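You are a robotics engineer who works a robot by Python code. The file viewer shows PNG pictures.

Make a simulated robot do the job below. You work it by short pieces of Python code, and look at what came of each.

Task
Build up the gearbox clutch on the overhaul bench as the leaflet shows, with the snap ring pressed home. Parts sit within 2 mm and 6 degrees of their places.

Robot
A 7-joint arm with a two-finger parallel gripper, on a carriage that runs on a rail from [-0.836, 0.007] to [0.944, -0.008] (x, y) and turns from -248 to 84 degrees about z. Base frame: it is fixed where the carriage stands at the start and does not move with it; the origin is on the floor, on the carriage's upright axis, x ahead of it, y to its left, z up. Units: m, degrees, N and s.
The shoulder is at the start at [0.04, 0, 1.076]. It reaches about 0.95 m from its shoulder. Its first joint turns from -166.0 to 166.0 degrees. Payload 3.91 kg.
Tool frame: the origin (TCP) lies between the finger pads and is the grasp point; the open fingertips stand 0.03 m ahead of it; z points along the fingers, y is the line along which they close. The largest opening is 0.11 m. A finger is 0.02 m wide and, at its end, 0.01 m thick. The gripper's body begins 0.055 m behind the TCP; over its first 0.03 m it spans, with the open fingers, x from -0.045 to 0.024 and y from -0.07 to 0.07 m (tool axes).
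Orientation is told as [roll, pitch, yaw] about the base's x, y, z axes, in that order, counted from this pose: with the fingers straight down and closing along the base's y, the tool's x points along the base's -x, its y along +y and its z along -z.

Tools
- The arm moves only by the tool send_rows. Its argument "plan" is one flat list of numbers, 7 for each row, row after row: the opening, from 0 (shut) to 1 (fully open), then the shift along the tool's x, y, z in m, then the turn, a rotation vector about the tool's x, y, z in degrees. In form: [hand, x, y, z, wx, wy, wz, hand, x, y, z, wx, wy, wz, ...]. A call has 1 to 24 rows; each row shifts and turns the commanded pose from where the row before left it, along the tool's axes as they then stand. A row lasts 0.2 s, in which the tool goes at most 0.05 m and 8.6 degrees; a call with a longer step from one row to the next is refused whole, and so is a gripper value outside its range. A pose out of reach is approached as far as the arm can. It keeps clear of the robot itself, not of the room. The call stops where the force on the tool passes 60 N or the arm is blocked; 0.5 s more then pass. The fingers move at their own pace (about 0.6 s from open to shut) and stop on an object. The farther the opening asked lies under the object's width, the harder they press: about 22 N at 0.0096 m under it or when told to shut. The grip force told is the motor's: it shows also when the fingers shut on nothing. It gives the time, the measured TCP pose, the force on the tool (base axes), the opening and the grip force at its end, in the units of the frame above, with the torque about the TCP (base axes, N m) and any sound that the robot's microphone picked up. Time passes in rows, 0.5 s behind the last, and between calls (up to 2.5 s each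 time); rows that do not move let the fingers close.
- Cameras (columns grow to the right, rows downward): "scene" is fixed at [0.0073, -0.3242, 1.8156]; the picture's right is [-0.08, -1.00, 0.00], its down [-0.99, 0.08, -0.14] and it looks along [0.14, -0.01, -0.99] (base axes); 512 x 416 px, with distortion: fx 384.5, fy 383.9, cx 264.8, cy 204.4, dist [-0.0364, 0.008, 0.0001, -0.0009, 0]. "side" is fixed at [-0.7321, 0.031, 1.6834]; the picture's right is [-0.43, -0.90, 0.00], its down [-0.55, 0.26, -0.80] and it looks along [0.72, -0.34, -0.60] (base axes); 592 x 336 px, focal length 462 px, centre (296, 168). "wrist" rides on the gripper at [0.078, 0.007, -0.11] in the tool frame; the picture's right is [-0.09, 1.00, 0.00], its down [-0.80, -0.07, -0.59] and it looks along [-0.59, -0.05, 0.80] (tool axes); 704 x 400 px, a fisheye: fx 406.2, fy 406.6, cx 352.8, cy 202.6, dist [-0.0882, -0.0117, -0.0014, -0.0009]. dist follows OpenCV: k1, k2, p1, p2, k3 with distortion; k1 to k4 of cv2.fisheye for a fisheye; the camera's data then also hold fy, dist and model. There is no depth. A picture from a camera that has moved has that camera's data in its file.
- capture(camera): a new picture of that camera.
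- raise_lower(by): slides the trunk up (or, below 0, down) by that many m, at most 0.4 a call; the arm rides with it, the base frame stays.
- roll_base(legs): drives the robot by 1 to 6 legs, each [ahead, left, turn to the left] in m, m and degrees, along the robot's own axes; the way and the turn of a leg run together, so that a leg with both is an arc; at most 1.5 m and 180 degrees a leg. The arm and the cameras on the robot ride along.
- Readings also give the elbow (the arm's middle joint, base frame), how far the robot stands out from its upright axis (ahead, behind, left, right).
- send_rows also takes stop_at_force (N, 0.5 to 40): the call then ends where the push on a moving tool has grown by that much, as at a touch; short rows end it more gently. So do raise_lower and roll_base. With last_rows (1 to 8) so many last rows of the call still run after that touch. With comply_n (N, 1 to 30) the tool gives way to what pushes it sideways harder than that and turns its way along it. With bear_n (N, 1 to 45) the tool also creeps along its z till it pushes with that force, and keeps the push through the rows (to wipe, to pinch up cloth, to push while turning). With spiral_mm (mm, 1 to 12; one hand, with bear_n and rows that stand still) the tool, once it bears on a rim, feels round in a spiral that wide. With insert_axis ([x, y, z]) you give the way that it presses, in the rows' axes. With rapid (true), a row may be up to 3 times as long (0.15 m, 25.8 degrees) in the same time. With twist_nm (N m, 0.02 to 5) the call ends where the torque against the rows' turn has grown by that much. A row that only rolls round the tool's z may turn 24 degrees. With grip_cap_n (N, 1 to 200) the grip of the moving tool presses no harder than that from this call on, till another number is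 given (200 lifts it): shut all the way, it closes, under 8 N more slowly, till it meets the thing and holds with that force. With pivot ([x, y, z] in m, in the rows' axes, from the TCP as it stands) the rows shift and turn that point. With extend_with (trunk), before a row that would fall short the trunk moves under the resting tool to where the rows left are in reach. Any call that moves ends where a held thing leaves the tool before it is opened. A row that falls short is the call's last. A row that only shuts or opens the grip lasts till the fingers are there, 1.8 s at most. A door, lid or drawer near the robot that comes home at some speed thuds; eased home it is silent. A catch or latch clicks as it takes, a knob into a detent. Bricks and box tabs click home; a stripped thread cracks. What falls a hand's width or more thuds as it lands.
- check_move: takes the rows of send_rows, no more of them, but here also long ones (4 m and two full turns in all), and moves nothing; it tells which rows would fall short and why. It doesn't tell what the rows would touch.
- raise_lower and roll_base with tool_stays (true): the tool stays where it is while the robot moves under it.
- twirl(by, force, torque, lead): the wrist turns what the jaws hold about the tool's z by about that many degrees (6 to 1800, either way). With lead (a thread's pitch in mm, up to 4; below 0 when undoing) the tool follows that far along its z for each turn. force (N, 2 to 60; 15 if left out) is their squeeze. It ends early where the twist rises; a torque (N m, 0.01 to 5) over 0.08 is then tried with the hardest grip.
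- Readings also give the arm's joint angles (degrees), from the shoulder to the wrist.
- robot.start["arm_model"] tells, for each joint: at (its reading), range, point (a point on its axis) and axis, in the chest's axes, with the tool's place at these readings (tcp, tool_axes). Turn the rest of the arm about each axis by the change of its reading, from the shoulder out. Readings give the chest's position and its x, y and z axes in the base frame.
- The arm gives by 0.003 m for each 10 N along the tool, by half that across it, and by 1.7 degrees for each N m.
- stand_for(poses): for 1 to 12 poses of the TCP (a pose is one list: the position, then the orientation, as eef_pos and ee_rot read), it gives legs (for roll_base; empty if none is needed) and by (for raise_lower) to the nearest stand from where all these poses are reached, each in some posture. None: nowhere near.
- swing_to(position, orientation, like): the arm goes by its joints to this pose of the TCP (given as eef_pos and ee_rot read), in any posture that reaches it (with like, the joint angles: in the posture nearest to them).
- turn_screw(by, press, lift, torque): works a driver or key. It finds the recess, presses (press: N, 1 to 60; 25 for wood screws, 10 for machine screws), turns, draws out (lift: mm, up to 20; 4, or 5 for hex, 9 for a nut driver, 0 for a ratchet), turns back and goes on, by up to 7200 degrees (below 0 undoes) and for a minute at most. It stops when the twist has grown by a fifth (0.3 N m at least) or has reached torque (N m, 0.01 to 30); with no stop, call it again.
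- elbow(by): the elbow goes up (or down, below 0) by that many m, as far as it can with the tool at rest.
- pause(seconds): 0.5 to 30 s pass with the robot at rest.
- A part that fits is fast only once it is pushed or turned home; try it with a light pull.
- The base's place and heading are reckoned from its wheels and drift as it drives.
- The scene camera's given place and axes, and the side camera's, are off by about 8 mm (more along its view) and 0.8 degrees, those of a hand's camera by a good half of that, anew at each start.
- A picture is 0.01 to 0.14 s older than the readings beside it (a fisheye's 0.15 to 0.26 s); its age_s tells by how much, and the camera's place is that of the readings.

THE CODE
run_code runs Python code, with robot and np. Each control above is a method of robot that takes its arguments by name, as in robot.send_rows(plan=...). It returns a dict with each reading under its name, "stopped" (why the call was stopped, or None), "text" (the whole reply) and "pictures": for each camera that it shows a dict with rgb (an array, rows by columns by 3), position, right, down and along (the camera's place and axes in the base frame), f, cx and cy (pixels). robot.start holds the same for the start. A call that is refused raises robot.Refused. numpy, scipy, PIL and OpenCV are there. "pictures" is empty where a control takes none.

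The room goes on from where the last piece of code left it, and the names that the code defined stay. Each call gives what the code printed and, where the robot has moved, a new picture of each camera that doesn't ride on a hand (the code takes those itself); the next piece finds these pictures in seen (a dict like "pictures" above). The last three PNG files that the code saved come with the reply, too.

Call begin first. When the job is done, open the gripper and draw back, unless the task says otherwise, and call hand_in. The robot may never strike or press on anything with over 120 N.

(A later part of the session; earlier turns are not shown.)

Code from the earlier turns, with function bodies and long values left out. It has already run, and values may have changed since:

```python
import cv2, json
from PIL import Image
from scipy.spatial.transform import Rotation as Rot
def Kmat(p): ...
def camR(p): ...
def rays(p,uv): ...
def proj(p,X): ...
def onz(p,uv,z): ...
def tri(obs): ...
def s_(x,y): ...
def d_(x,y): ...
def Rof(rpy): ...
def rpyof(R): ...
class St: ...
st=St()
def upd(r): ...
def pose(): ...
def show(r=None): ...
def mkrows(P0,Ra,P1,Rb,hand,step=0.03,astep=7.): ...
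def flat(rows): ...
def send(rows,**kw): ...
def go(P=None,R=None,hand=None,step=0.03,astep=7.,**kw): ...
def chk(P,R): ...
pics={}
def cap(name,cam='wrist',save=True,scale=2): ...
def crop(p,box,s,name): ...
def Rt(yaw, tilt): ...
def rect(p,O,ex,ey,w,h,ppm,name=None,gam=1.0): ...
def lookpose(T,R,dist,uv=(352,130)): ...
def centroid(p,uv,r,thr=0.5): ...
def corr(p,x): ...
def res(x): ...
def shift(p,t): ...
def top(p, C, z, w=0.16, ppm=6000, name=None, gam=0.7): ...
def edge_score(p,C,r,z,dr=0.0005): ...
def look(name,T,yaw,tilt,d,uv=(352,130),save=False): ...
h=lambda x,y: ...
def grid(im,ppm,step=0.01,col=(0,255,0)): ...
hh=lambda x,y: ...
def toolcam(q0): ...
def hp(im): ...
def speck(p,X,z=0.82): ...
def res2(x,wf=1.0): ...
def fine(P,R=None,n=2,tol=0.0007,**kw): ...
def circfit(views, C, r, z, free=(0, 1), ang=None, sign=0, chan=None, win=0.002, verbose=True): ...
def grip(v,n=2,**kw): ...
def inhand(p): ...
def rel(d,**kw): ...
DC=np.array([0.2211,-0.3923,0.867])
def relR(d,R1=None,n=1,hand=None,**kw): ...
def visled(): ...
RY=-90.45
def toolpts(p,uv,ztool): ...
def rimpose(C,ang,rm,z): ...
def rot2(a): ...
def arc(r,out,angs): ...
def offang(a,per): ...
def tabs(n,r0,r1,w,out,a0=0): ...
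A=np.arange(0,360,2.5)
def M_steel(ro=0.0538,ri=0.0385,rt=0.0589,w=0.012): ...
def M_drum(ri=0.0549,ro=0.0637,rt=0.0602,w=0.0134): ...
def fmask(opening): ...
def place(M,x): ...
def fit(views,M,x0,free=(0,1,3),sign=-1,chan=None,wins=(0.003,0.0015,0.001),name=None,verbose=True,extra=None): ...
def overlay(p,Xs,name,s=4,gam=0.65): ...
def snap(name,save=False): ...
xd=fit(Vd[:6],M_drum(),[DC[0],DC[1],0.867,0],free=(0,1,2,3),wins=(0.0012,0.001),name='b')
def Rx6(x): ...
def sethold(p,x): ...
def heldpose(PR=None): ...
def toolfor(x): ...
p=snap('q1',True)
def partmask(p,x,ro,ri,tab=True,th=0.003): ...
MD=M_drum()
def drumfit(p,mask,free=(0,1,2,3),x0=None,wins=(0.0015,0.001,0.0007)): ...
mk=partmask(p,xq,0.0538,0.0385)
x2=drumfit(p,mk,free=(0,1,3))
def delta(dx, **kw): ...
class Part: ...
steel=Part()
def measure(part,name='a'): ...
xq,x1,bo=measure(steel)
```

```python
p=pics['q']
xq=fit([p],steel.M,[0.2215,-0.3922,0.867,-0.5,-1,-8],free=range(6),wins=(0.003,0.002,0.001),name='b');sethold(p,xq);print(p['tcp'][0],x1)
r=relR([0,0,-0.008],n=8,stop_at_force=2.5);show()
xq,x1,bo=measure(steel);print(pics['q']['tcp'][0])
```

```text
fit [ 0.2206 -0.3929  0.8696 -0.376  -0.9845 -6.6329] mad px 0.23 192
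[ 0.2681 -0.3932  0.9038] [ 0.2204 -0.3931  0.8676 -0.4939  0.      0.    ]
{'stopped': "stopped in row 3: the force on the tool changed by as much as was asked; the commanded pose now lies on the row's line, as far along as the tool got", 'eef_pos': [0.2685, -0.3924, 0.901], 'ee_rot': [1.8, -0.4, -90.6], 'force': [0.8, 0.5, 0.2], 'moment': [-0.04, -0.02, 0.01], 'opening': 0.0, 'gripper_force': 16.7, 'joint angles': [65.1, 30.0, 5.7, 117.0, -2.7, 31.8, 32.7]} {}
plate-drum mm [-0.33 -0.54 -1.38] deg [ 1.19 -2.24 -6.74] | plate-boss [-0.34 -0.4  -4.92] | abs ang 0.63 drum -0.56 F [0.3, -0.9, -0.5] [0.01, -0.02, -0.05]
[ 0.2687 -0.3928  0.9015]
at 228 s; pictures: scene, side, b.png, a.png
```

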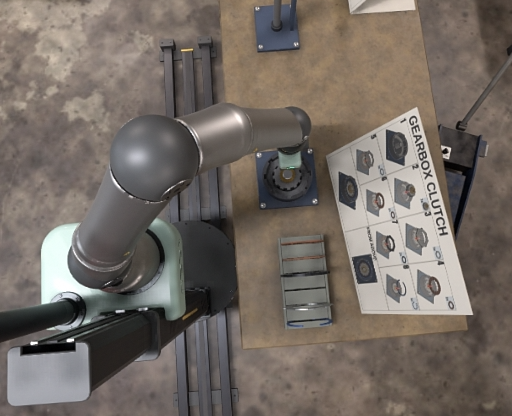

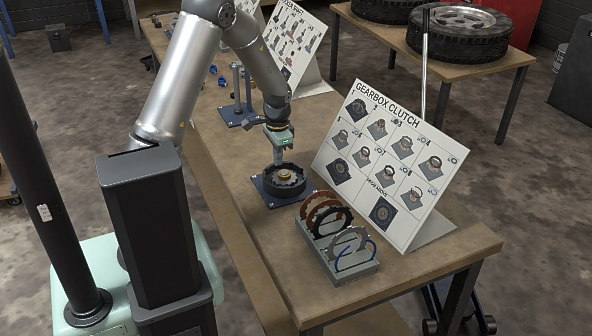

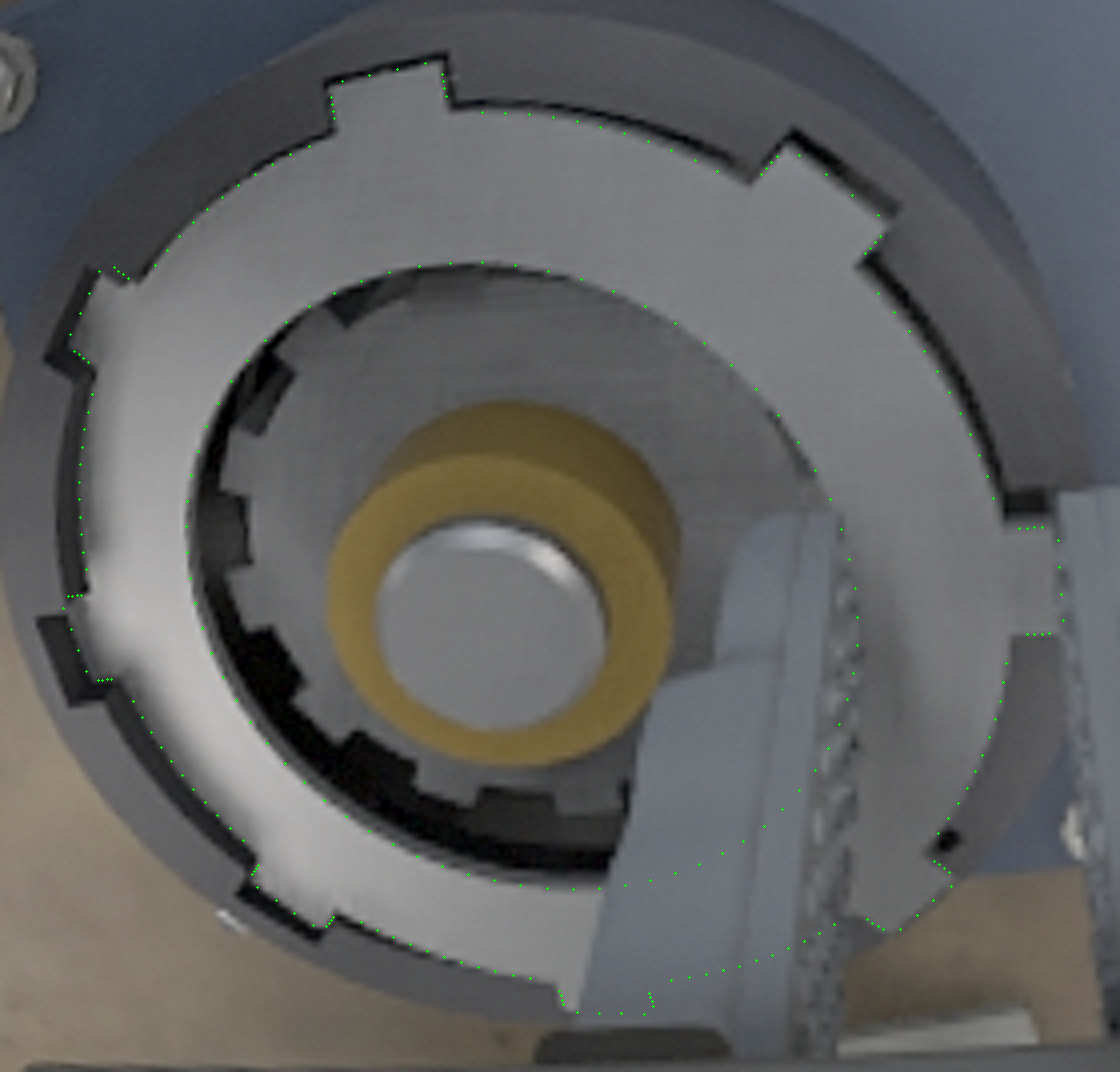

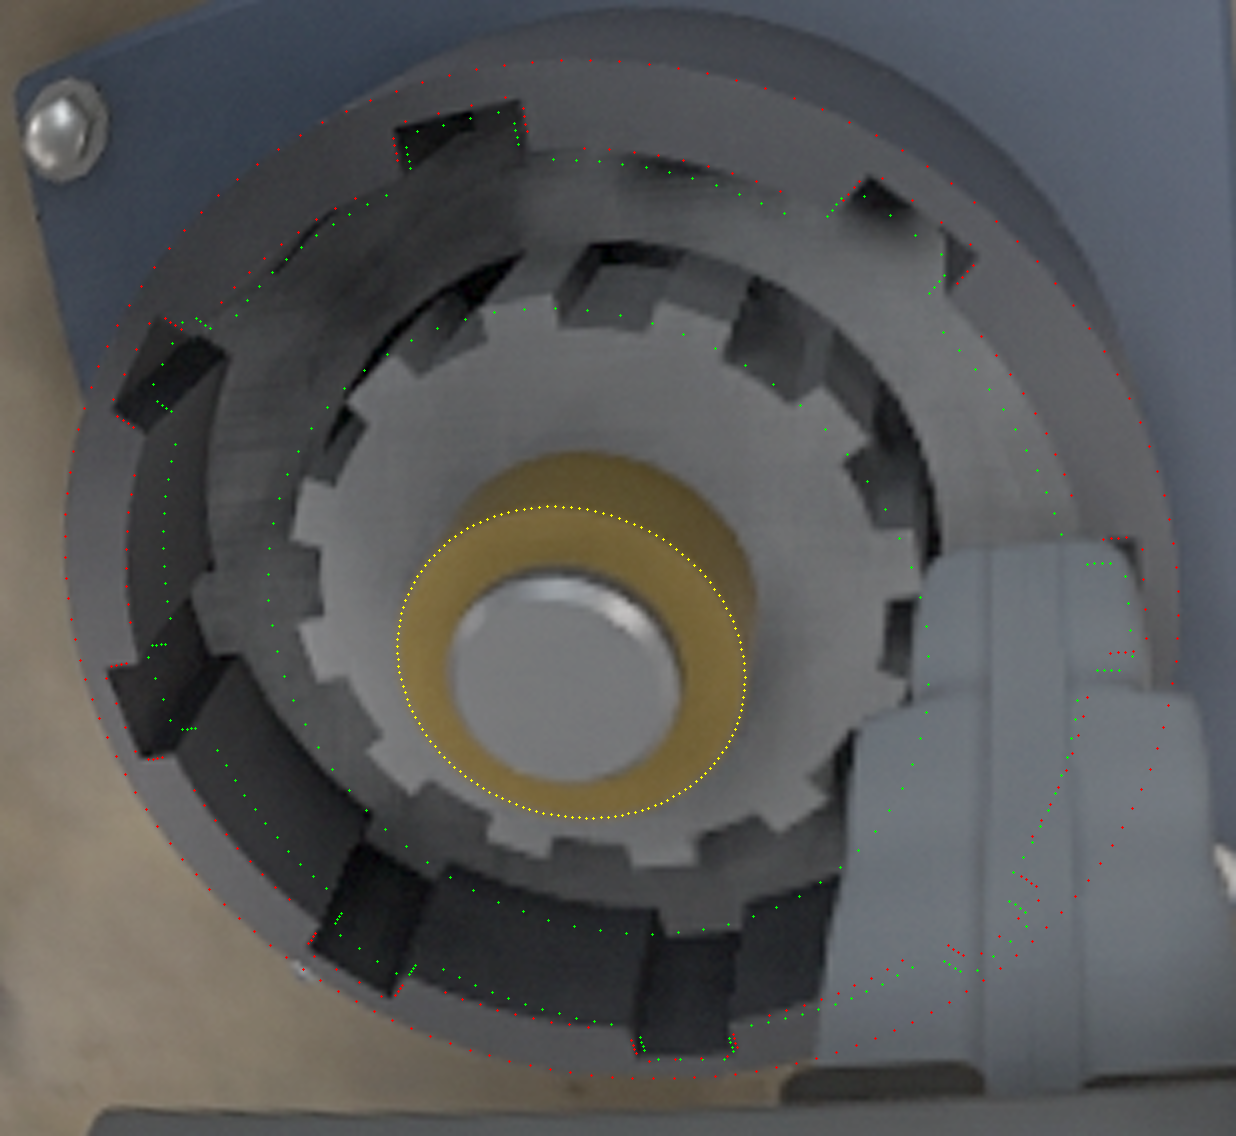

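```python
relR([0,0,0.05],n=3)
go(hand=0.8)
a=look('a1',DC,-90,-15,0.25);b=look('a2',DC,-90,10,0.25);cc=look('a3',DC,0,5,0.25)
xs=fit([a,b,cc],arc(0.0385,-1,A),[DC[0],DC[1],0.844],free=(0,1,2,4,5),wins=(0.002,0.001),sign=-1)
xdd=fit([a,b,cc],MD,xd,free=(0,1,2,3),wins=(0.0015,0.001))
Image.fromarray(np.hstack([grid(top(q,DC,0.844,0.14,5000,gam=0.55),5000) for q in (a,cc)])).save('a.png')
```

```text
a1 [ 0.2247 -0.3906  0.9869]
a2 [ 0.2247 -0.3401  0.9749]
a3 [ 0.1785 -0.3887  0.9791]
fit [ 0.2213 -0.392   0.8454  0.     -0.226  -0.7203] mad px 0.35 284
fit [ 0.2211 -0.3921  0.8678 -0.5948  0.      0.    ] mad px 0.48 409
at 237 s; pictures: scene, side, a.png
```

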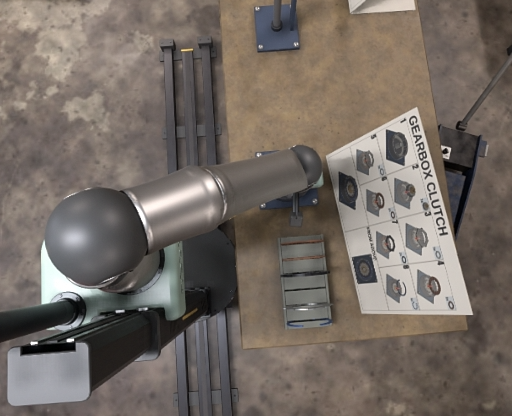

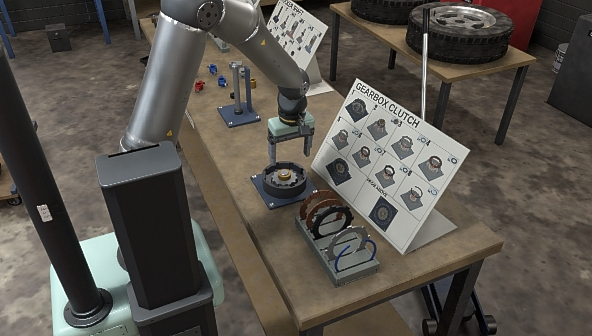

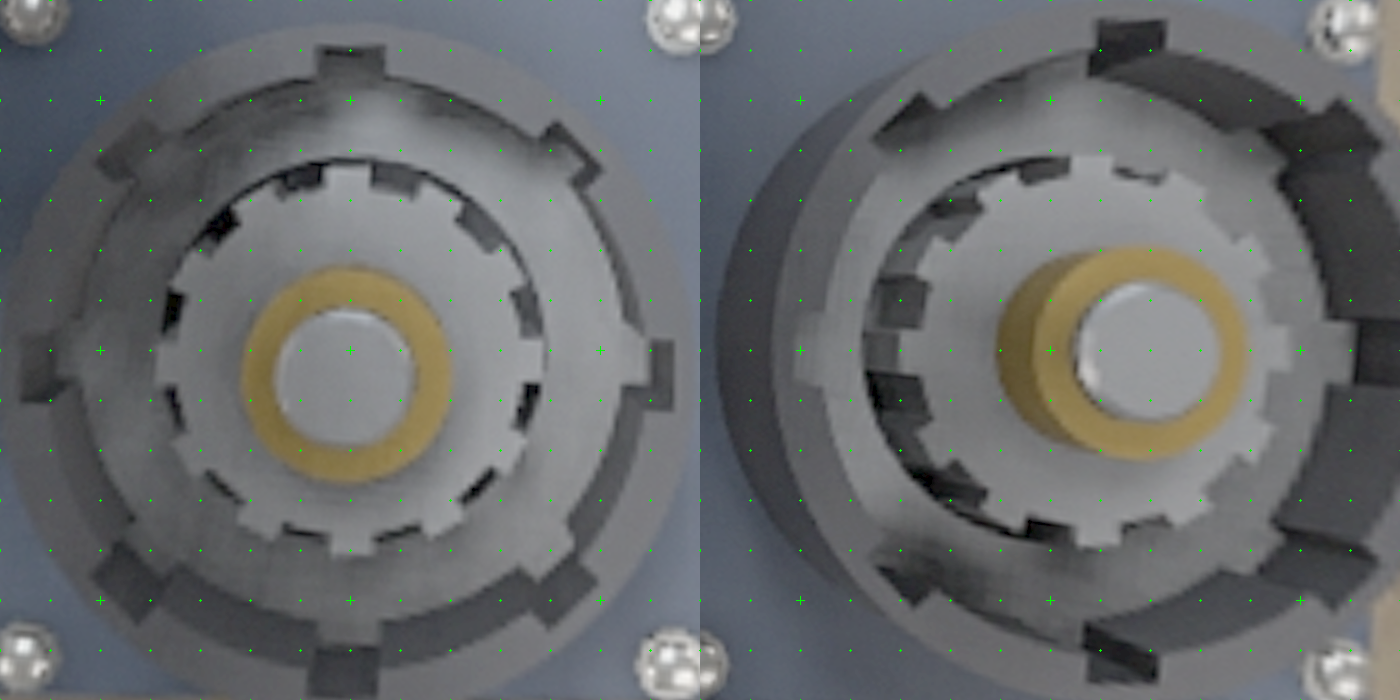

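```python
def hover(x,y=-0.4098,z=1.0):
    go([pose()[0][0],pose()[0][1],max(pose()[0][2],1.02)],hand=0.16)
    go([x,y,1.02],Rt(RY,0))
    fine(np.array([x,y,z]),Rt(RY,0),step=0.01,n=1)
    p=snap('s1');show()
    Image.fromarray(grid(rect(p,[x,y,0.93],[1,0,0],[0,-1,0],0.14,0.14,7000,gam=0.7),7000)).save('a.png');print(p['tcp'][0])
hover(0.0462,z=0.985)
```

```text
{'stopped': None, 'eef_pos': [0.0495, -0.4109, 0.985], 'ee_rot': [-0.1, -0.1, -90.5], 'force': [0.8, 0.2, 0.0], 'moment': [0.01, -0.02, -0.03], 'opening': 0.0179, 'gripper_force': 0.1, 'joint angles': [92.2, 15.9, 4.1, 122.2, -1.8, 41.8, 3.6]} {}
[ 0.0493 -0.4112  0.9849]
at 243 s; pictures: scene, side, a.png
```

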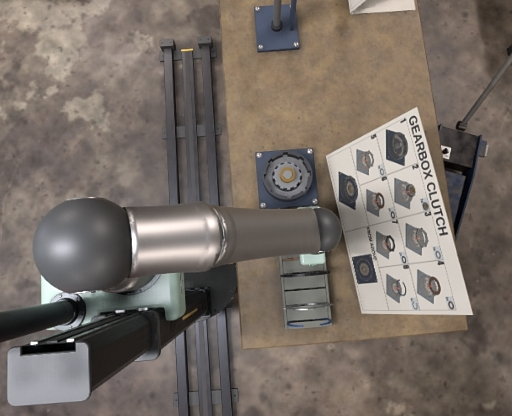

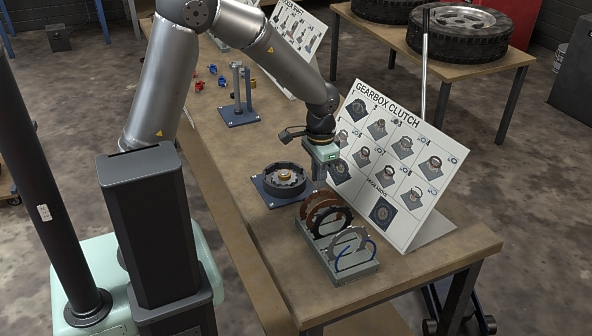

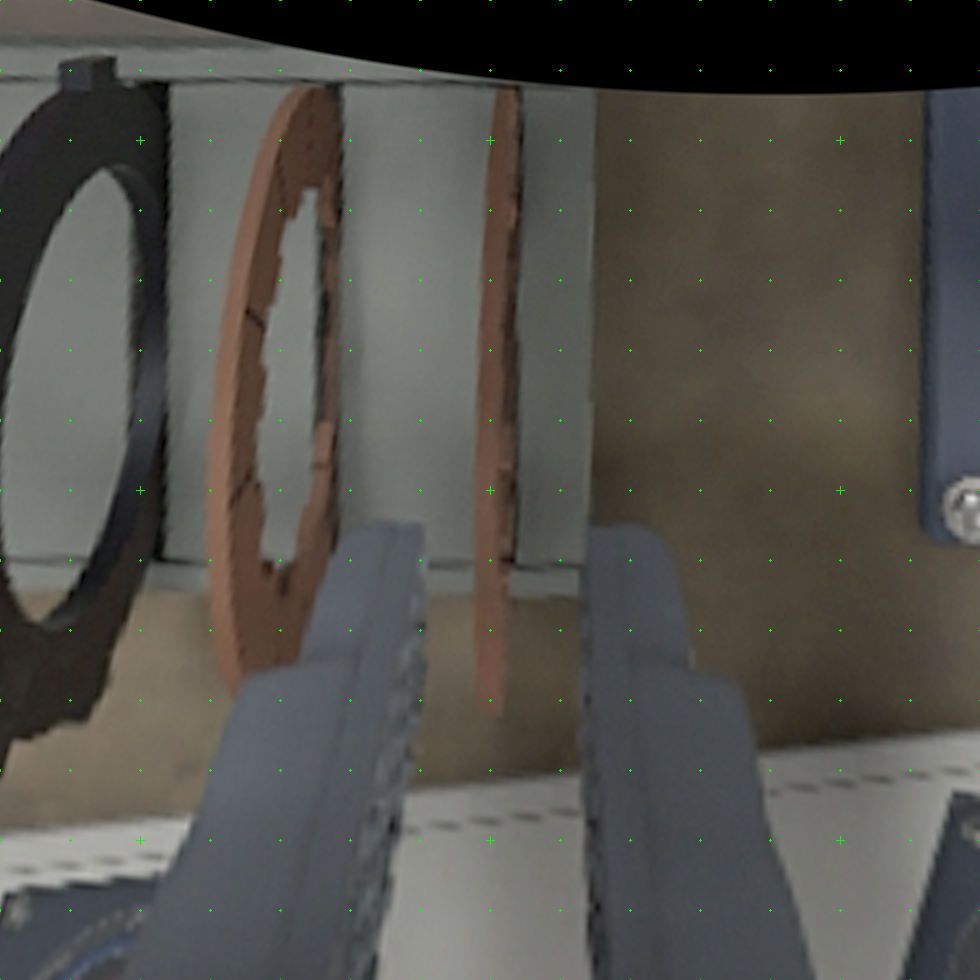

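```python
def jawview(name='b',zt=0.015):
    p=snap('s2');show()
    Image.fromarray(grid(rect(inhand(p),[0,0,-zt],[0,1,0],[1,0,0],0.06,0.08,10000,gam=0.7),10000,0.005)).save(name+'.png')
fine(np.array([0.0457,-0.4100,0.972]),Rt(RY,0),step=0.01,stop_at_force=4)
r=go([0.0457,-0.4100,0.946],Rt(RY,0),step=0.005,stop_at_force=3)
jawview()
```

```text
{'stopped': None, 'eef_pos': [0.0448, -0.408, 0.9446], 'ee_rot': [-0.1, -0.2, -90.0], 'force': [-0.3, 0.4, -0.3], 'moment': [0.03, -0.01, 0.0], 'opening': 0.0179, 'gripper_force': 0.0, 'joint angles': [92.1, 20.5, 3.2, 123.9, -2.1, 35.5, 2.6]} {}
at 248 s; pictures: scene, side, b.png
```

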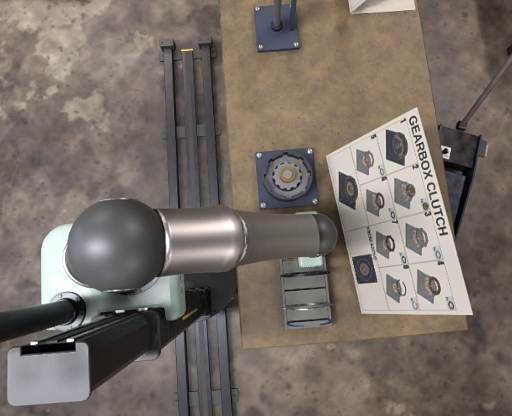

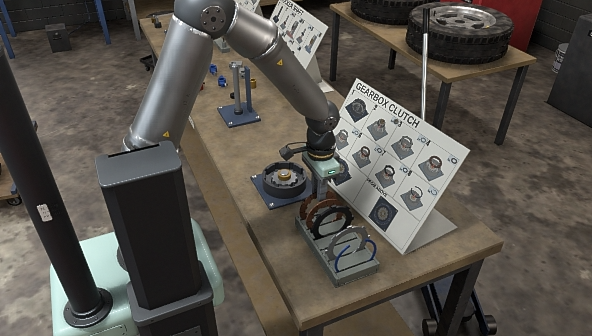

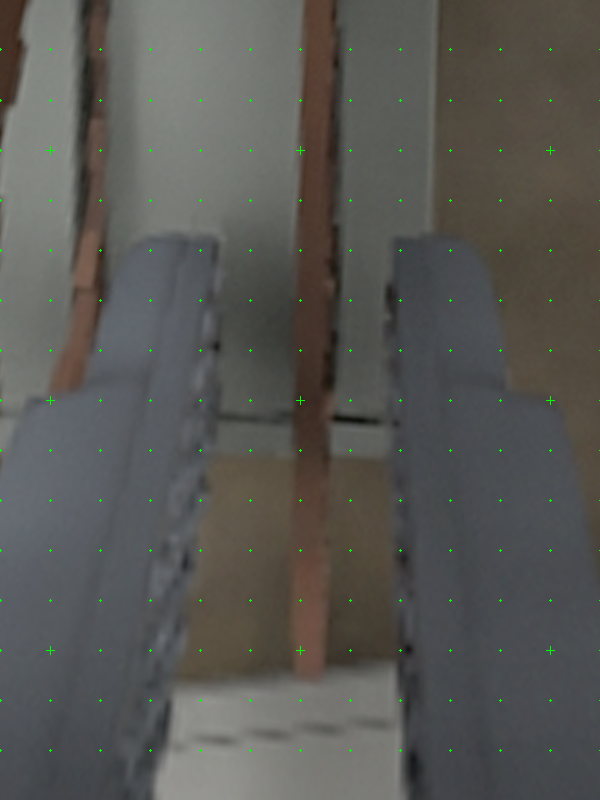

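```python
def pull():
    grip(0.08);grip(0.0);show()
    r=relR([0,0,0.04],n=10,stop_at_force=6);show()
    if r['stopped']: return False
    relR([0,0,0.125],n=6);upd(robot.pause(seconds=1));show();return st.r['opening']>0.001
def carry(yt=-0.211,xt=0.42):
    for P,R in [([0.40,-0.36,1.11],Rt(-45,0)),([0.42,-0.33,1.08],Rt(0,0)),([0.42,-0.27,1.02],[-45,0,0]),([xt,yt,0.93],[-89,0,0])]:
        r=go(P,R,step=0.025,astep=5)
        if r['stopped']: return False
    r=go([xt,yt,0.85],[-89,0,0],step=0.01,stop_at_force=4);show()
    return not r['stopped']
def lay(yt=-0.211,xt=0.42,z=0.8215):
    r=go([xt,yt,0.83],[-89.3,0,-0.4],step=0.005,stop_at_force=3);show()
    if r['stopped']: return False
    r=go([xt,yt,z],[-89.3,0,-0.4],step=0.001,stop_at_force=2.5);show()
    return st.r['eef_pos'][2]<z+0.0035
def leave():
    grip(0.17,3)
    relR([0,0.04,0],n=4,stop_at_force=4)
    go([0.42,-0.17,0.93],[-90,0,0],step=0.03)
    go([0.42,-0.27,1.0],[-45,0,0])
    go([0.42,-0.29,0.98],[0,0,0]);show()
relR([0.001,-0.0015,0],Rt(RY,0))
if pull() and carry(): 
    snap('s4',True)
```

```text
{'stopped': None, 'eef_pos': [0.0465, -0.4111, 0.9457], 'ee_rot': [-0.1, 0.3, -90.5], 'force': [0.5, -0.1, -0.7], 'moment': [0.01, 0.04, 0.05], 'opening': 0.0026, 'gripper_force': 22.2, 'joint angles': [91.7, 20.8, 3.1, 123.3, -2.0, 36.3, 3.3]} {}
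{'stopped': None, 'eef_pos': [0.0466, -0.4119, 0.9841], 'ee_rot': [-0.1, 0.4, -90.5], 'force': [0.8, 1.0, -1.5], 'moment': [-0.01, 0.0, 0.0], 'opening': 0.0026, 'gripper_force': 21.7, 'joint angles': [93.6, 16.4, 5.0, 121.6, -2.1, 42.5, 3.3]} {}
{'stopped': None, 'eef_pos': [0.0468, -0.4106, 1.1078], 'ee_rot': [-0.1, 0.4, -90.5], 'force': [-0.6, 0.4, -1.1], 'moment': [-0.01, 0.05, -0.01], 'opening': 0.0026, 'gripper_force': 22.4, 'joint angles': [92.4, 6.1, 3.6, 112.4, -0.5, 61.9, 1.9]} {}
{'stopped': None, 'eef_pos': [0.4222, -0.2104, 0.8462], 'ee_rot': [-89.0, -0.1, 0.2], 'force': [-0.2, 0.2, 0.7], 'moment': [0.04, 0.01, 0.0], 'opening': 0.0026, 'gripper_force': 22.1, 'joint angles': [10.9, 64.3, 10.4, 118.7, -96.3, 98.4, 91.7]} {}
at 270 s; pictures: scene, side, s4.png
```

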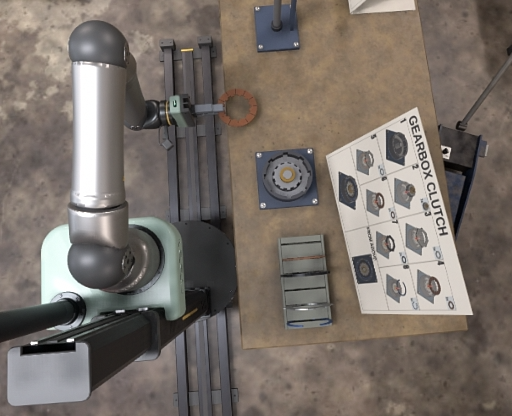

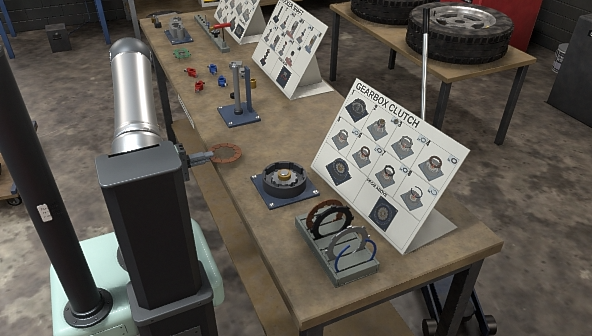

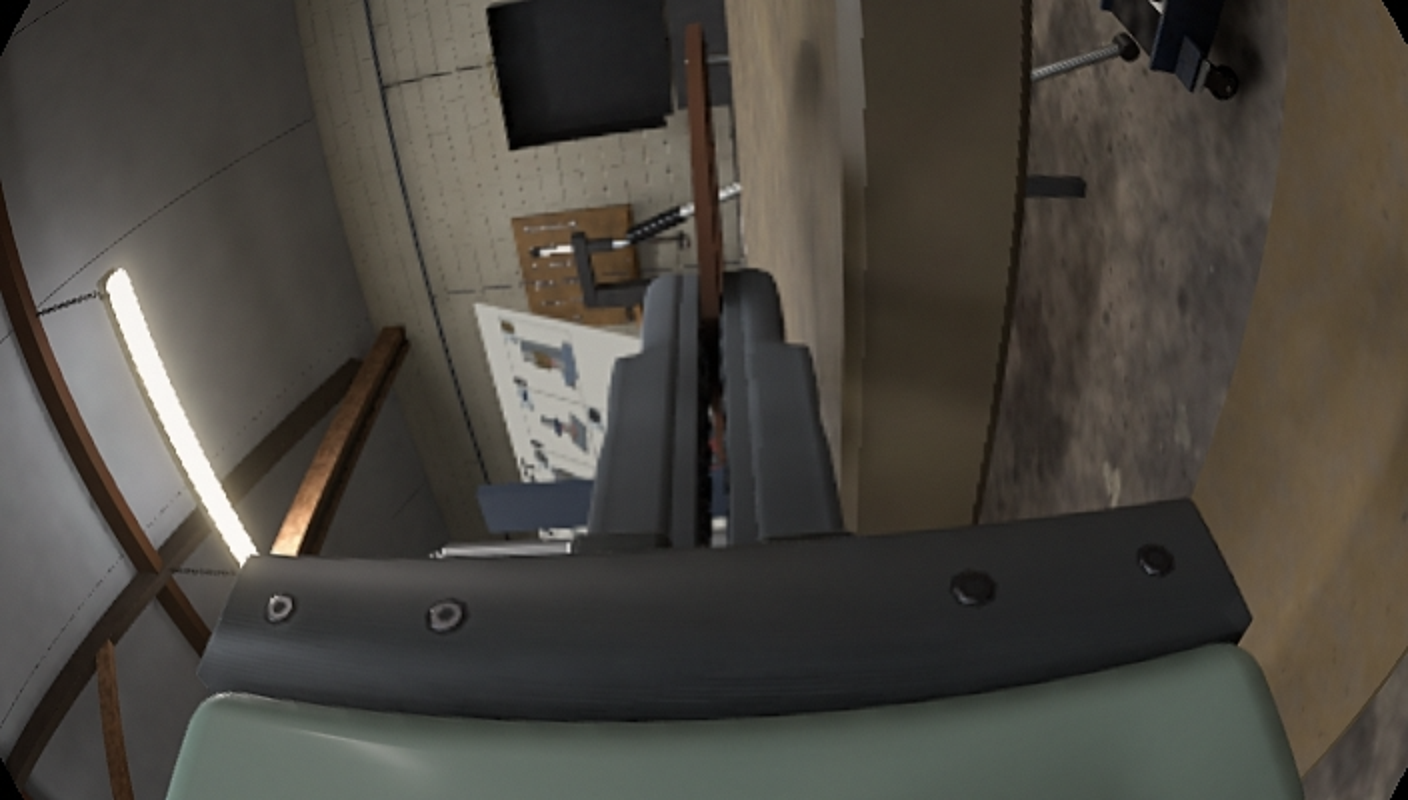

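```python
if lay():
    leave()
    PC=np.array([0.42,-0.278,0.8233])
    go(hand=0.33)
    a=look('p1',PC,-90,-10,0.24,uv=(352,105),save=True);show()
    c=fit([a],arc(0.0535,1,A),PC,free=(0,1),chan=[1,-1,0],wins=(0.005,0.002,0.001))
    Image.fromarray(grid(top(a,c,0.8233,0.12,9000),9000)).save('a.png')
```

```text
{'stopped': None, 'eef_pos': [0.4186, -0.2114, 0.8331], 'ee_rot': [-89.6, 0.0, -0.9], 'force': [-0.2, 0.2, -1.2], 'moment': [0.06, 0.0, -0.06], 'opening': 0.0026, 'gripper_force': 22.3, 'joint angles': [10.5, 67.1, 9.7, 116.8, -95.5, 98.8, 92.8]} {}
STOP stopped in row 12: the force on the tool changed by as much as was asked; the commanded pose now lies on the row's line, as far along as the tool got
{'stopped': "stopped in row 12: the force on the tool changed by as much as was asked; the commanded pose now lies on the row's line, as far along as the tool got", 'eef_pos': [0.4205, -0.213, 0.8222], 'ee_rot': [-89.5, -0.2, -0.3], 'force': [-0.9, -0.1, 0.5], 'moment': [-0.11, 0.02, -0.02], 'opening': 0.0026, 'gripper_force': 22.1, 'joint angles': [8.0, 68.4, 7.0, 115.6, -94.7, 96.3, 93.3]} {}
{'stopped': None, 'eef_pos': [0.4205, -0.2897, 0.9813], 'ee_rot': [0.3, 0.1, -0.3], 'force': [0.7, 0.0, -0.6], 'moment': [-0.02, -0.03, 0.02], 'opening': 0.0184, 'gripper_force': 0.1, 'joint angles': [63.4, 28.1, 32.6, 109.1, -19.4, 48.5, -20.5]} {}
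p1 [ 0.4221 -0.283   0.9367]
{'stopped': None, 'eef_pos': [0.424, -0.2814, 0.9352], 'ee_rot': [-0.1, 9.9, -89.9], 'force': [0.0, 0.3, 0.3], 'moment': [0.01, 0.02, 0.0], 'opening': 0.0365, 'gripper_force': 0.0, 'joint angles': [49.9, 32.1, 13.2, 106.9, 0.9, 47.8, 51.0]} {}
fit [ 0.4201 -0.2787  0.8233  0.      0.      0.    ] mad px 0.42 89
at 286 s; pictures: scene, side, p1.png, a.png
```

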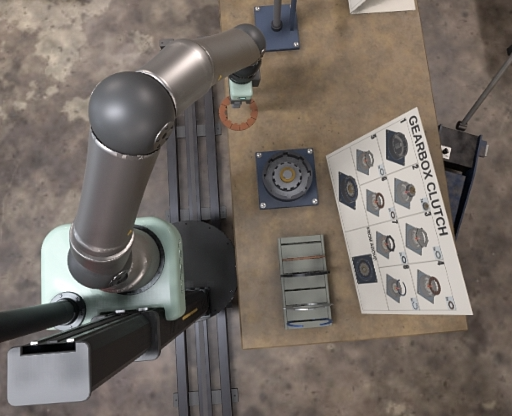

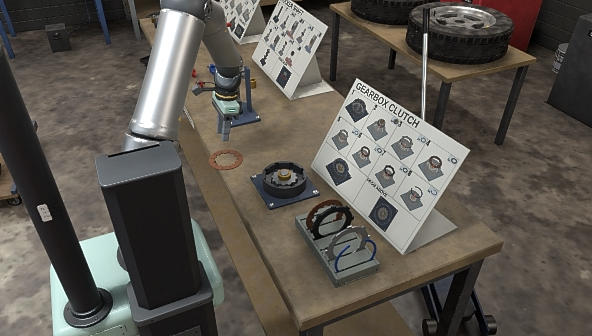

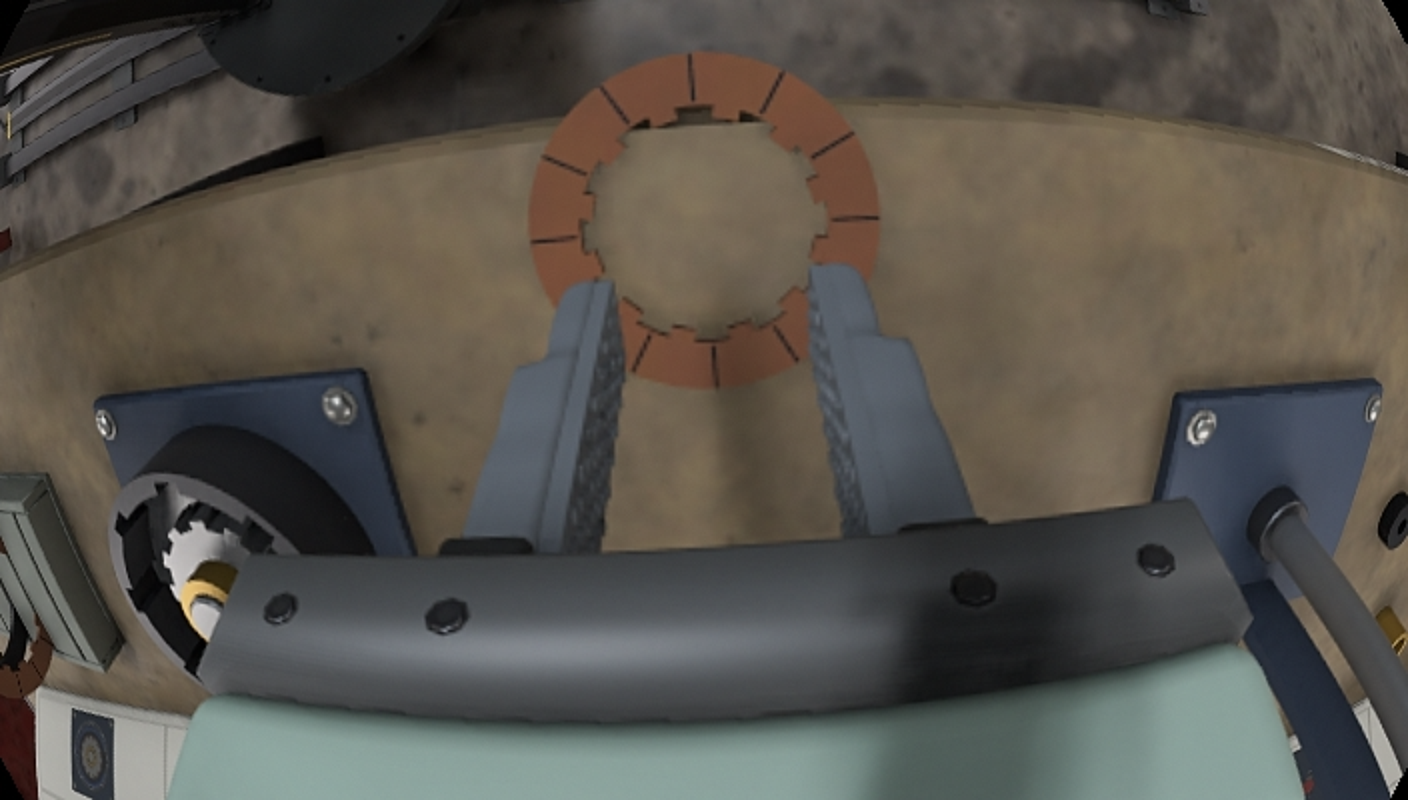

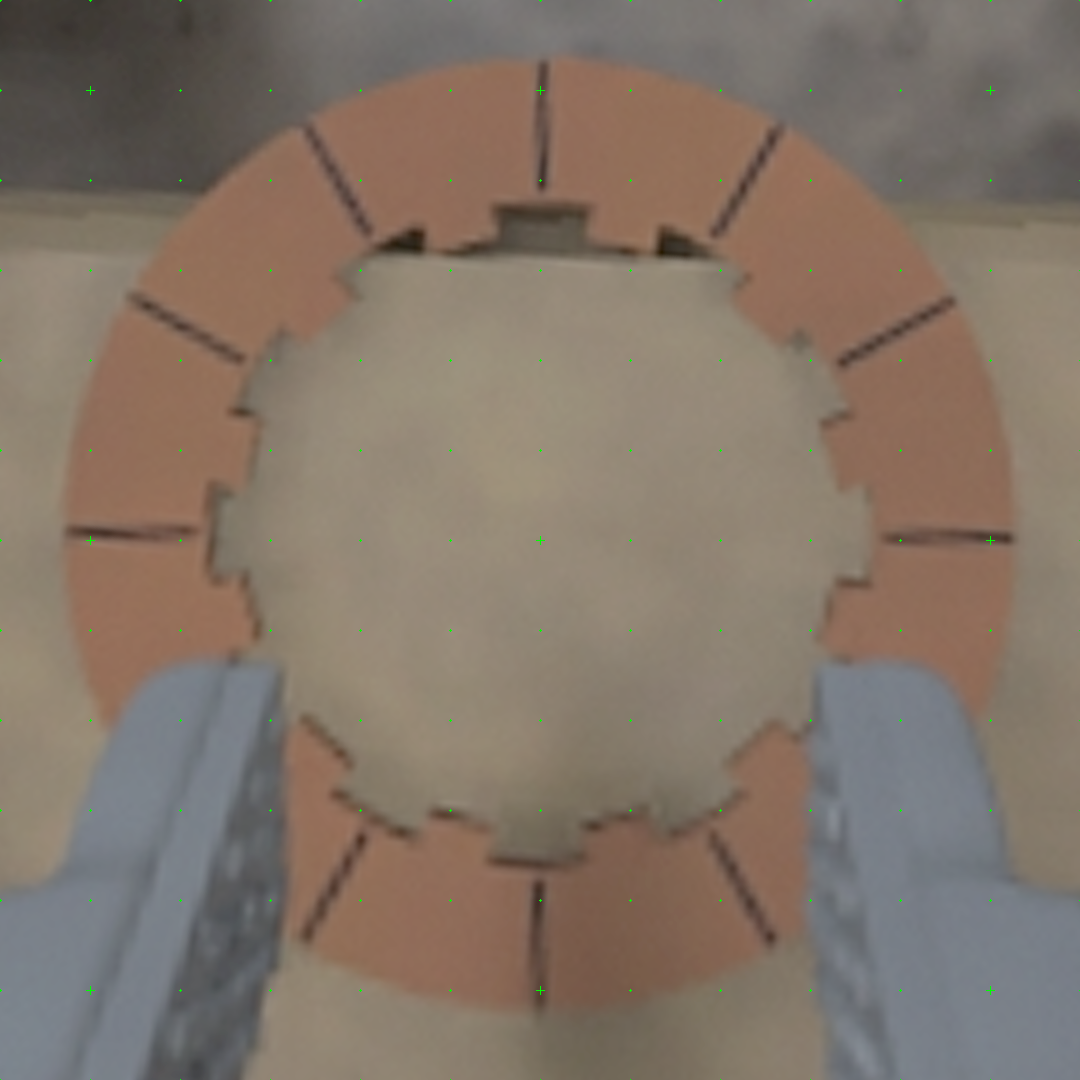

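```python
def grooves():
    L=[]
    return L
def M_fric(ro=0.053,ri=0.0331,rt=0.0373,w=0.0104): return np.vstack([arc(ro,1,A[np.abs(offang(A,30))>3]),arc(ri,-1,A[np.abs(offang(A,30))>11]),tabs(12,ri*0.99,rt,w,-1)])
fric=Part();fric.M=M_fric();fric.ro=0.053;fric.ri=0.033;fric.tab=False;fric.th=0.0035;fric.kw=dict(chan=[1,-1,0])
xp=fit([a],fric.M,[c[0],c[1]+0.0005,0.8235,-0.35],free=(0,1,2,3),wins=(0.0015,0.001),**fric.kw)
xp=fit([a],fric.M,[c[0],c[1]+0.0005,0.8235,-0.35],wins=(0.0015,0.001),**fric.kw)
def center_on(part,xp,off=(0,0),z=0.862,yaw=None):
    yaw=-90+xp[3] if yaw is None else yaw
    go([xp[0]+off[0],xp[1]+off[1],z+0.015],Rt(yaw,0),step=0.015)
    go([xp[0]+off[0],xp[1]+off[1],z],Rt(yaw,0),step=0.005,stop_at_force=3)
    for i in range(3):
        p=snap('p2');xp=fit([p],part.M,xp,name='a',wins=(0.003,0.0015,0.001),**part.kw);P,R=p['tcp']
        e=xp[:2]+off-(P+0.03*R[:,2])[:2];print('err',e,rpyof(R),P)
        if np.linalg.norm(e)<0.0006 or i==2: break
        relR([e[0],e[1],0],Rt(yaw,0) if i==0 else None)
    return xp
xp=center_on(fric,xp)
r=relR([0,0,-0.016],n=16,stop_at_force=3);show()
for v in (0.37,0.41,0.45,0.50,0.6):
    grip(v,3);print(v*0.11,st.r['opening'],st.r['gripper_force'],st.r['force'])
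p=snap('p3');xq=fit([p],fric.M,xp,name='a',**fric.kw);print(p['tcp'][0])
```

```text
fit [ 0.4201 -0.2781  0.8226 -0.3183  0.      0.    ] mad px 0.31 232
fit [ 0.4201 -0.278   0.8235 -0.2887  0.      0.    ] mad px 0.41 234
fit [ 0.42   -0.2786  0.8235 -0.2157  0.      0.    ] mad px 0.47 204
err [-0.0014 -0.0008] [  0.1182  -0.328  -90.2733] [ 0.4213 -0.2777  0.8619]
fit [ 0.4202 -0.2793  0.8235 -0.2152  0.      0.    ] mad px 0.52 203
err [-0.0003 -0.0002] [ -0.4504   0.1876 -90.2696] [ 0.4207 -0.2793  0.8626]
{'stopped': "stopped in row 15: the force on the tool changed by as much as was asked; the commanded pose now lies on the row's line, as far along as the tool got", 'eef_pos': [0.4201, -0.2779, 0.8501], 'ee_rot': [-0.5, 0.1, -90.3], 'force': [-0.2, -0.2, 0.0], 'moment': [-0.01, -0.02, 0.03], 'opening': 0.0367, 'gripper_force': 0.1, 'joint angles': [40.5, 38.5, 5.2, 112.7, -6.6, 29.6, 59.6]} {}
0.0407 0.0405 0.0 [0.4, 0.2, 0.4]
0.045099999999999994 0.0437 0.1 [1.1, -0.3, -0.4]
0.0495 0.0451 0.1 [-1.0, 0.0, -0.3]
0.055 0.0461 0.1 [-1.0, 0.8, -0.9]
0.066 0.0466 0.1 [-1.0, 0.0, 0.4]
fit [ 0.4201 -0.2775  0.8235 -0.3364  0.      0.    ] mad px 0.79 166
[ 0.4203 -0.2784  0.8493]
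at 315 s; pictures: scene, side, a.png
```

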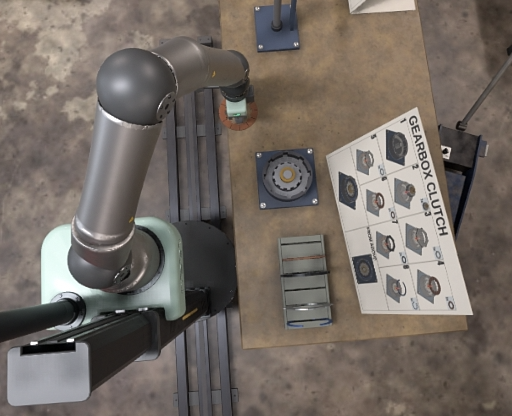

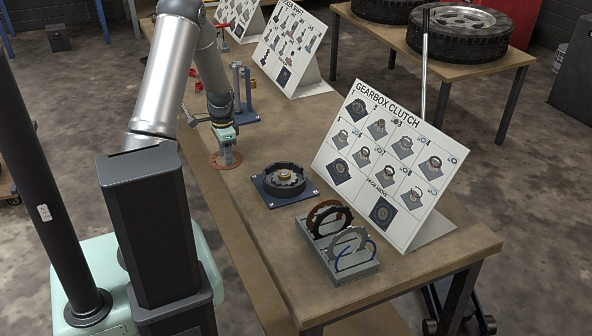

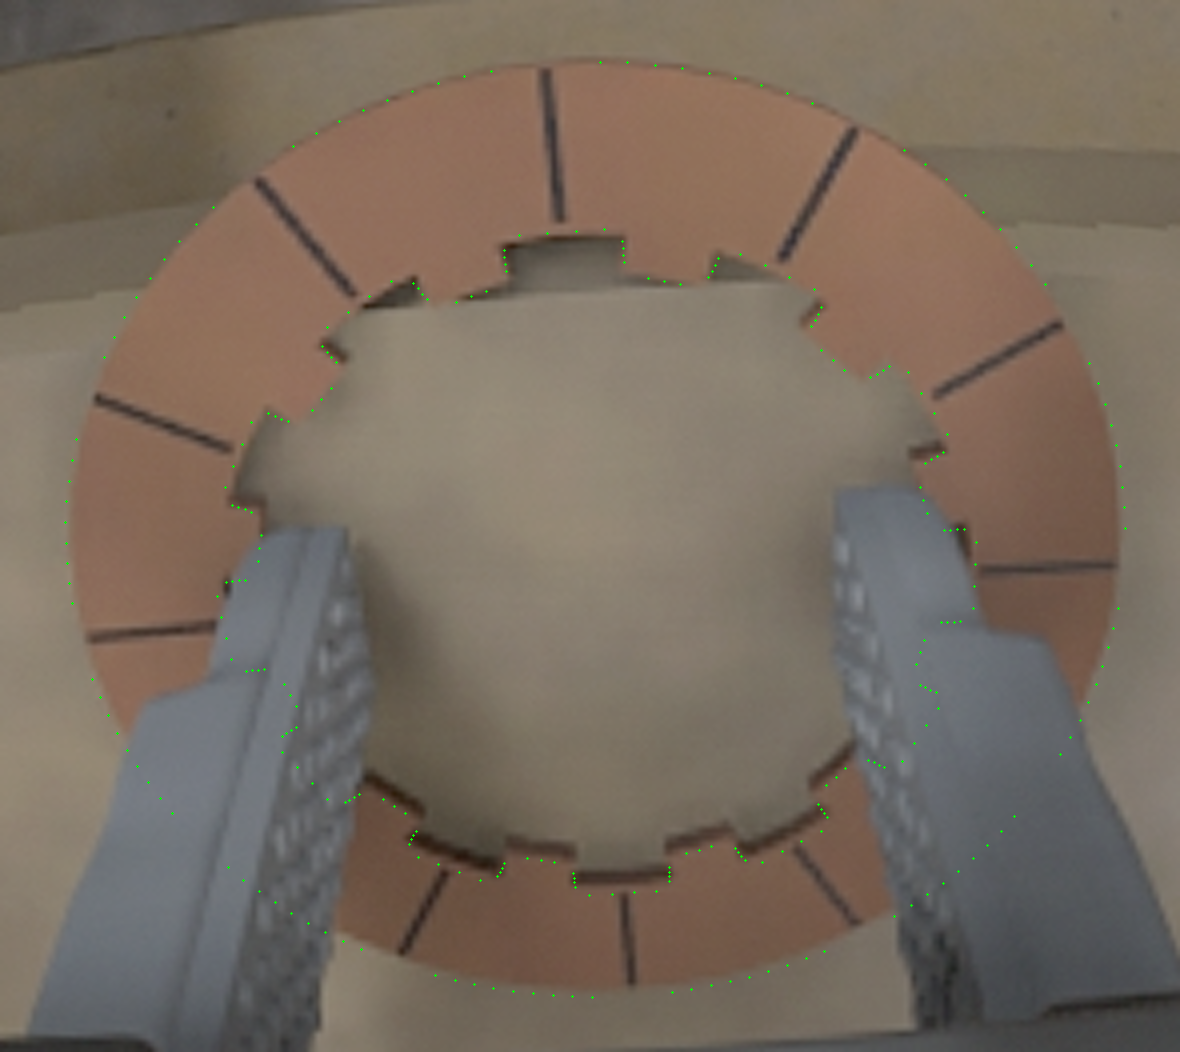

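```python
relR([0,0,0.007],n=4)
for i in range(4):
    p=snap('p5');xq=fit([p],fric.M,xp+[0,0,0.006,0,0,0] if i==0 else xq,free=range(6),name='a',wins=(0.003,0.0015,0.001),verbose=False,**fric.kw);sethold(p,xq)
    print(st.r['time_s'],st.hp,xq[3:],st.r['opening'],st.r['force'])
    upd(robot.pause(seconds=6))
```

```text
318.5 [ 0.0004 -0.0001  0.0275] [-0.2568  0.0236  0.06  ] 0.0466 [-0.7, 0.4, -0.8]
327.2 [ 0.0003 -0.0001  0.0274] [-0.3676  0.0132  0.2441] 0.0466 [0.1, 0.0, -0.5]
336.1 [ 0.0003 -0.0001  0.0275] [-0.1323 -0.0558  0.0016] 0.0466 [0.2, 0.5, -0.3]
344.7 [ 0.0003 -0.0002  0.0274] [-0.3682 -0.1182 -0.0935] 0.0466 [-1.0, 0.8, 0.1]
at 353 s; pictures: scene, side, a.png
```

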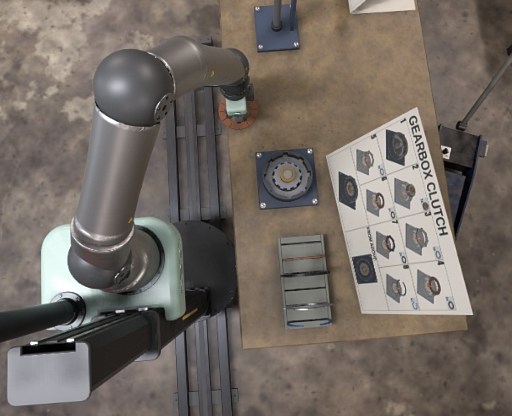

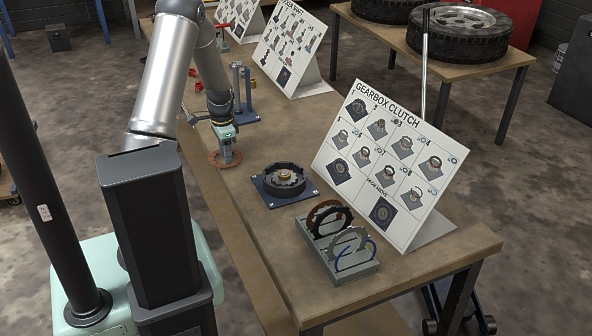

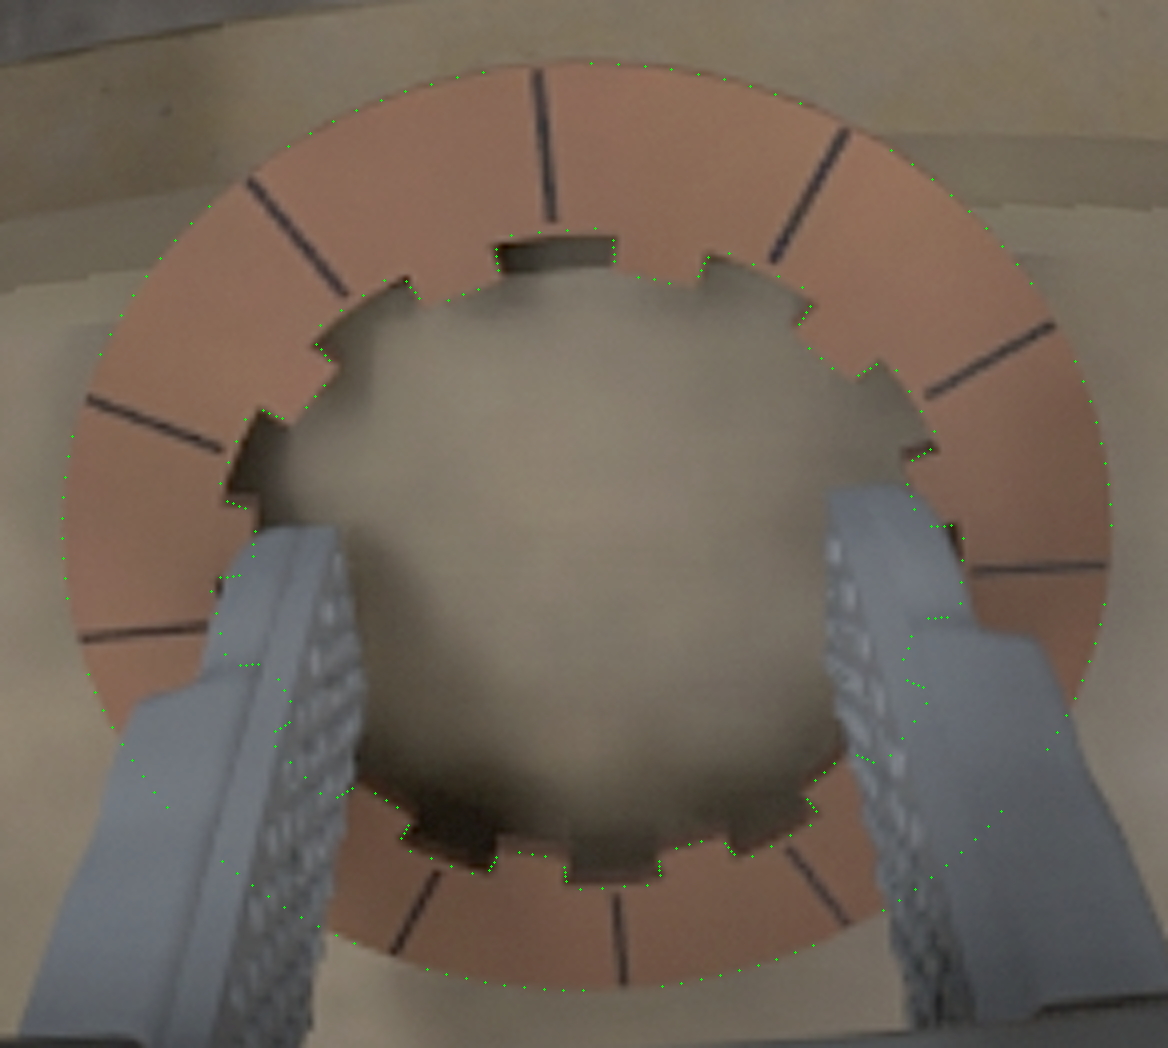

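```python
def M_hub(rr=0.0325,rt=0.0365,w=0.008): return np.vstack([arc(rr,1,A[np.abs(offang(A,30))>9]),tabs(12,rr*0.995,rt,w,1)])
MH=M_hub()
xh=fit([pics['a1'],pics['a2'],pics['a3']],MH,[DC[0],DC[1],0.857,0.5],free=(0,1,2,3),wins=(0.0015,0.001),name='b')
go(*toolfor([0.42,-0.29,0.895,-0.3]),step=0.012)
go(*toolfor([DC[0],DC[1],0.895,xh[3]]),step=0.015,stop_at_force=4)
go(*toolfor([DC[0],DC[1],0.880,xh[3]]),step=0.004,stop_at_force=3)
xq,x1,bo=measure(fric)
```

```text
fit [ 0.2211 -0.3917  0.8589  0.7348  0.      0.    ] mad px 0.39 596
plate-drum mm [ 1.66  1.48 15.28] deg [1.96 0.1  0.75] | plate-boss [ 1.45  1.37 11.27] | abs ang 1.35 drum -0.61 F [0.4, 0.1, -0.2] [0.01, 0.03, -0.05]
at 370 s; pictures: scene, side, b.png, a.png
```

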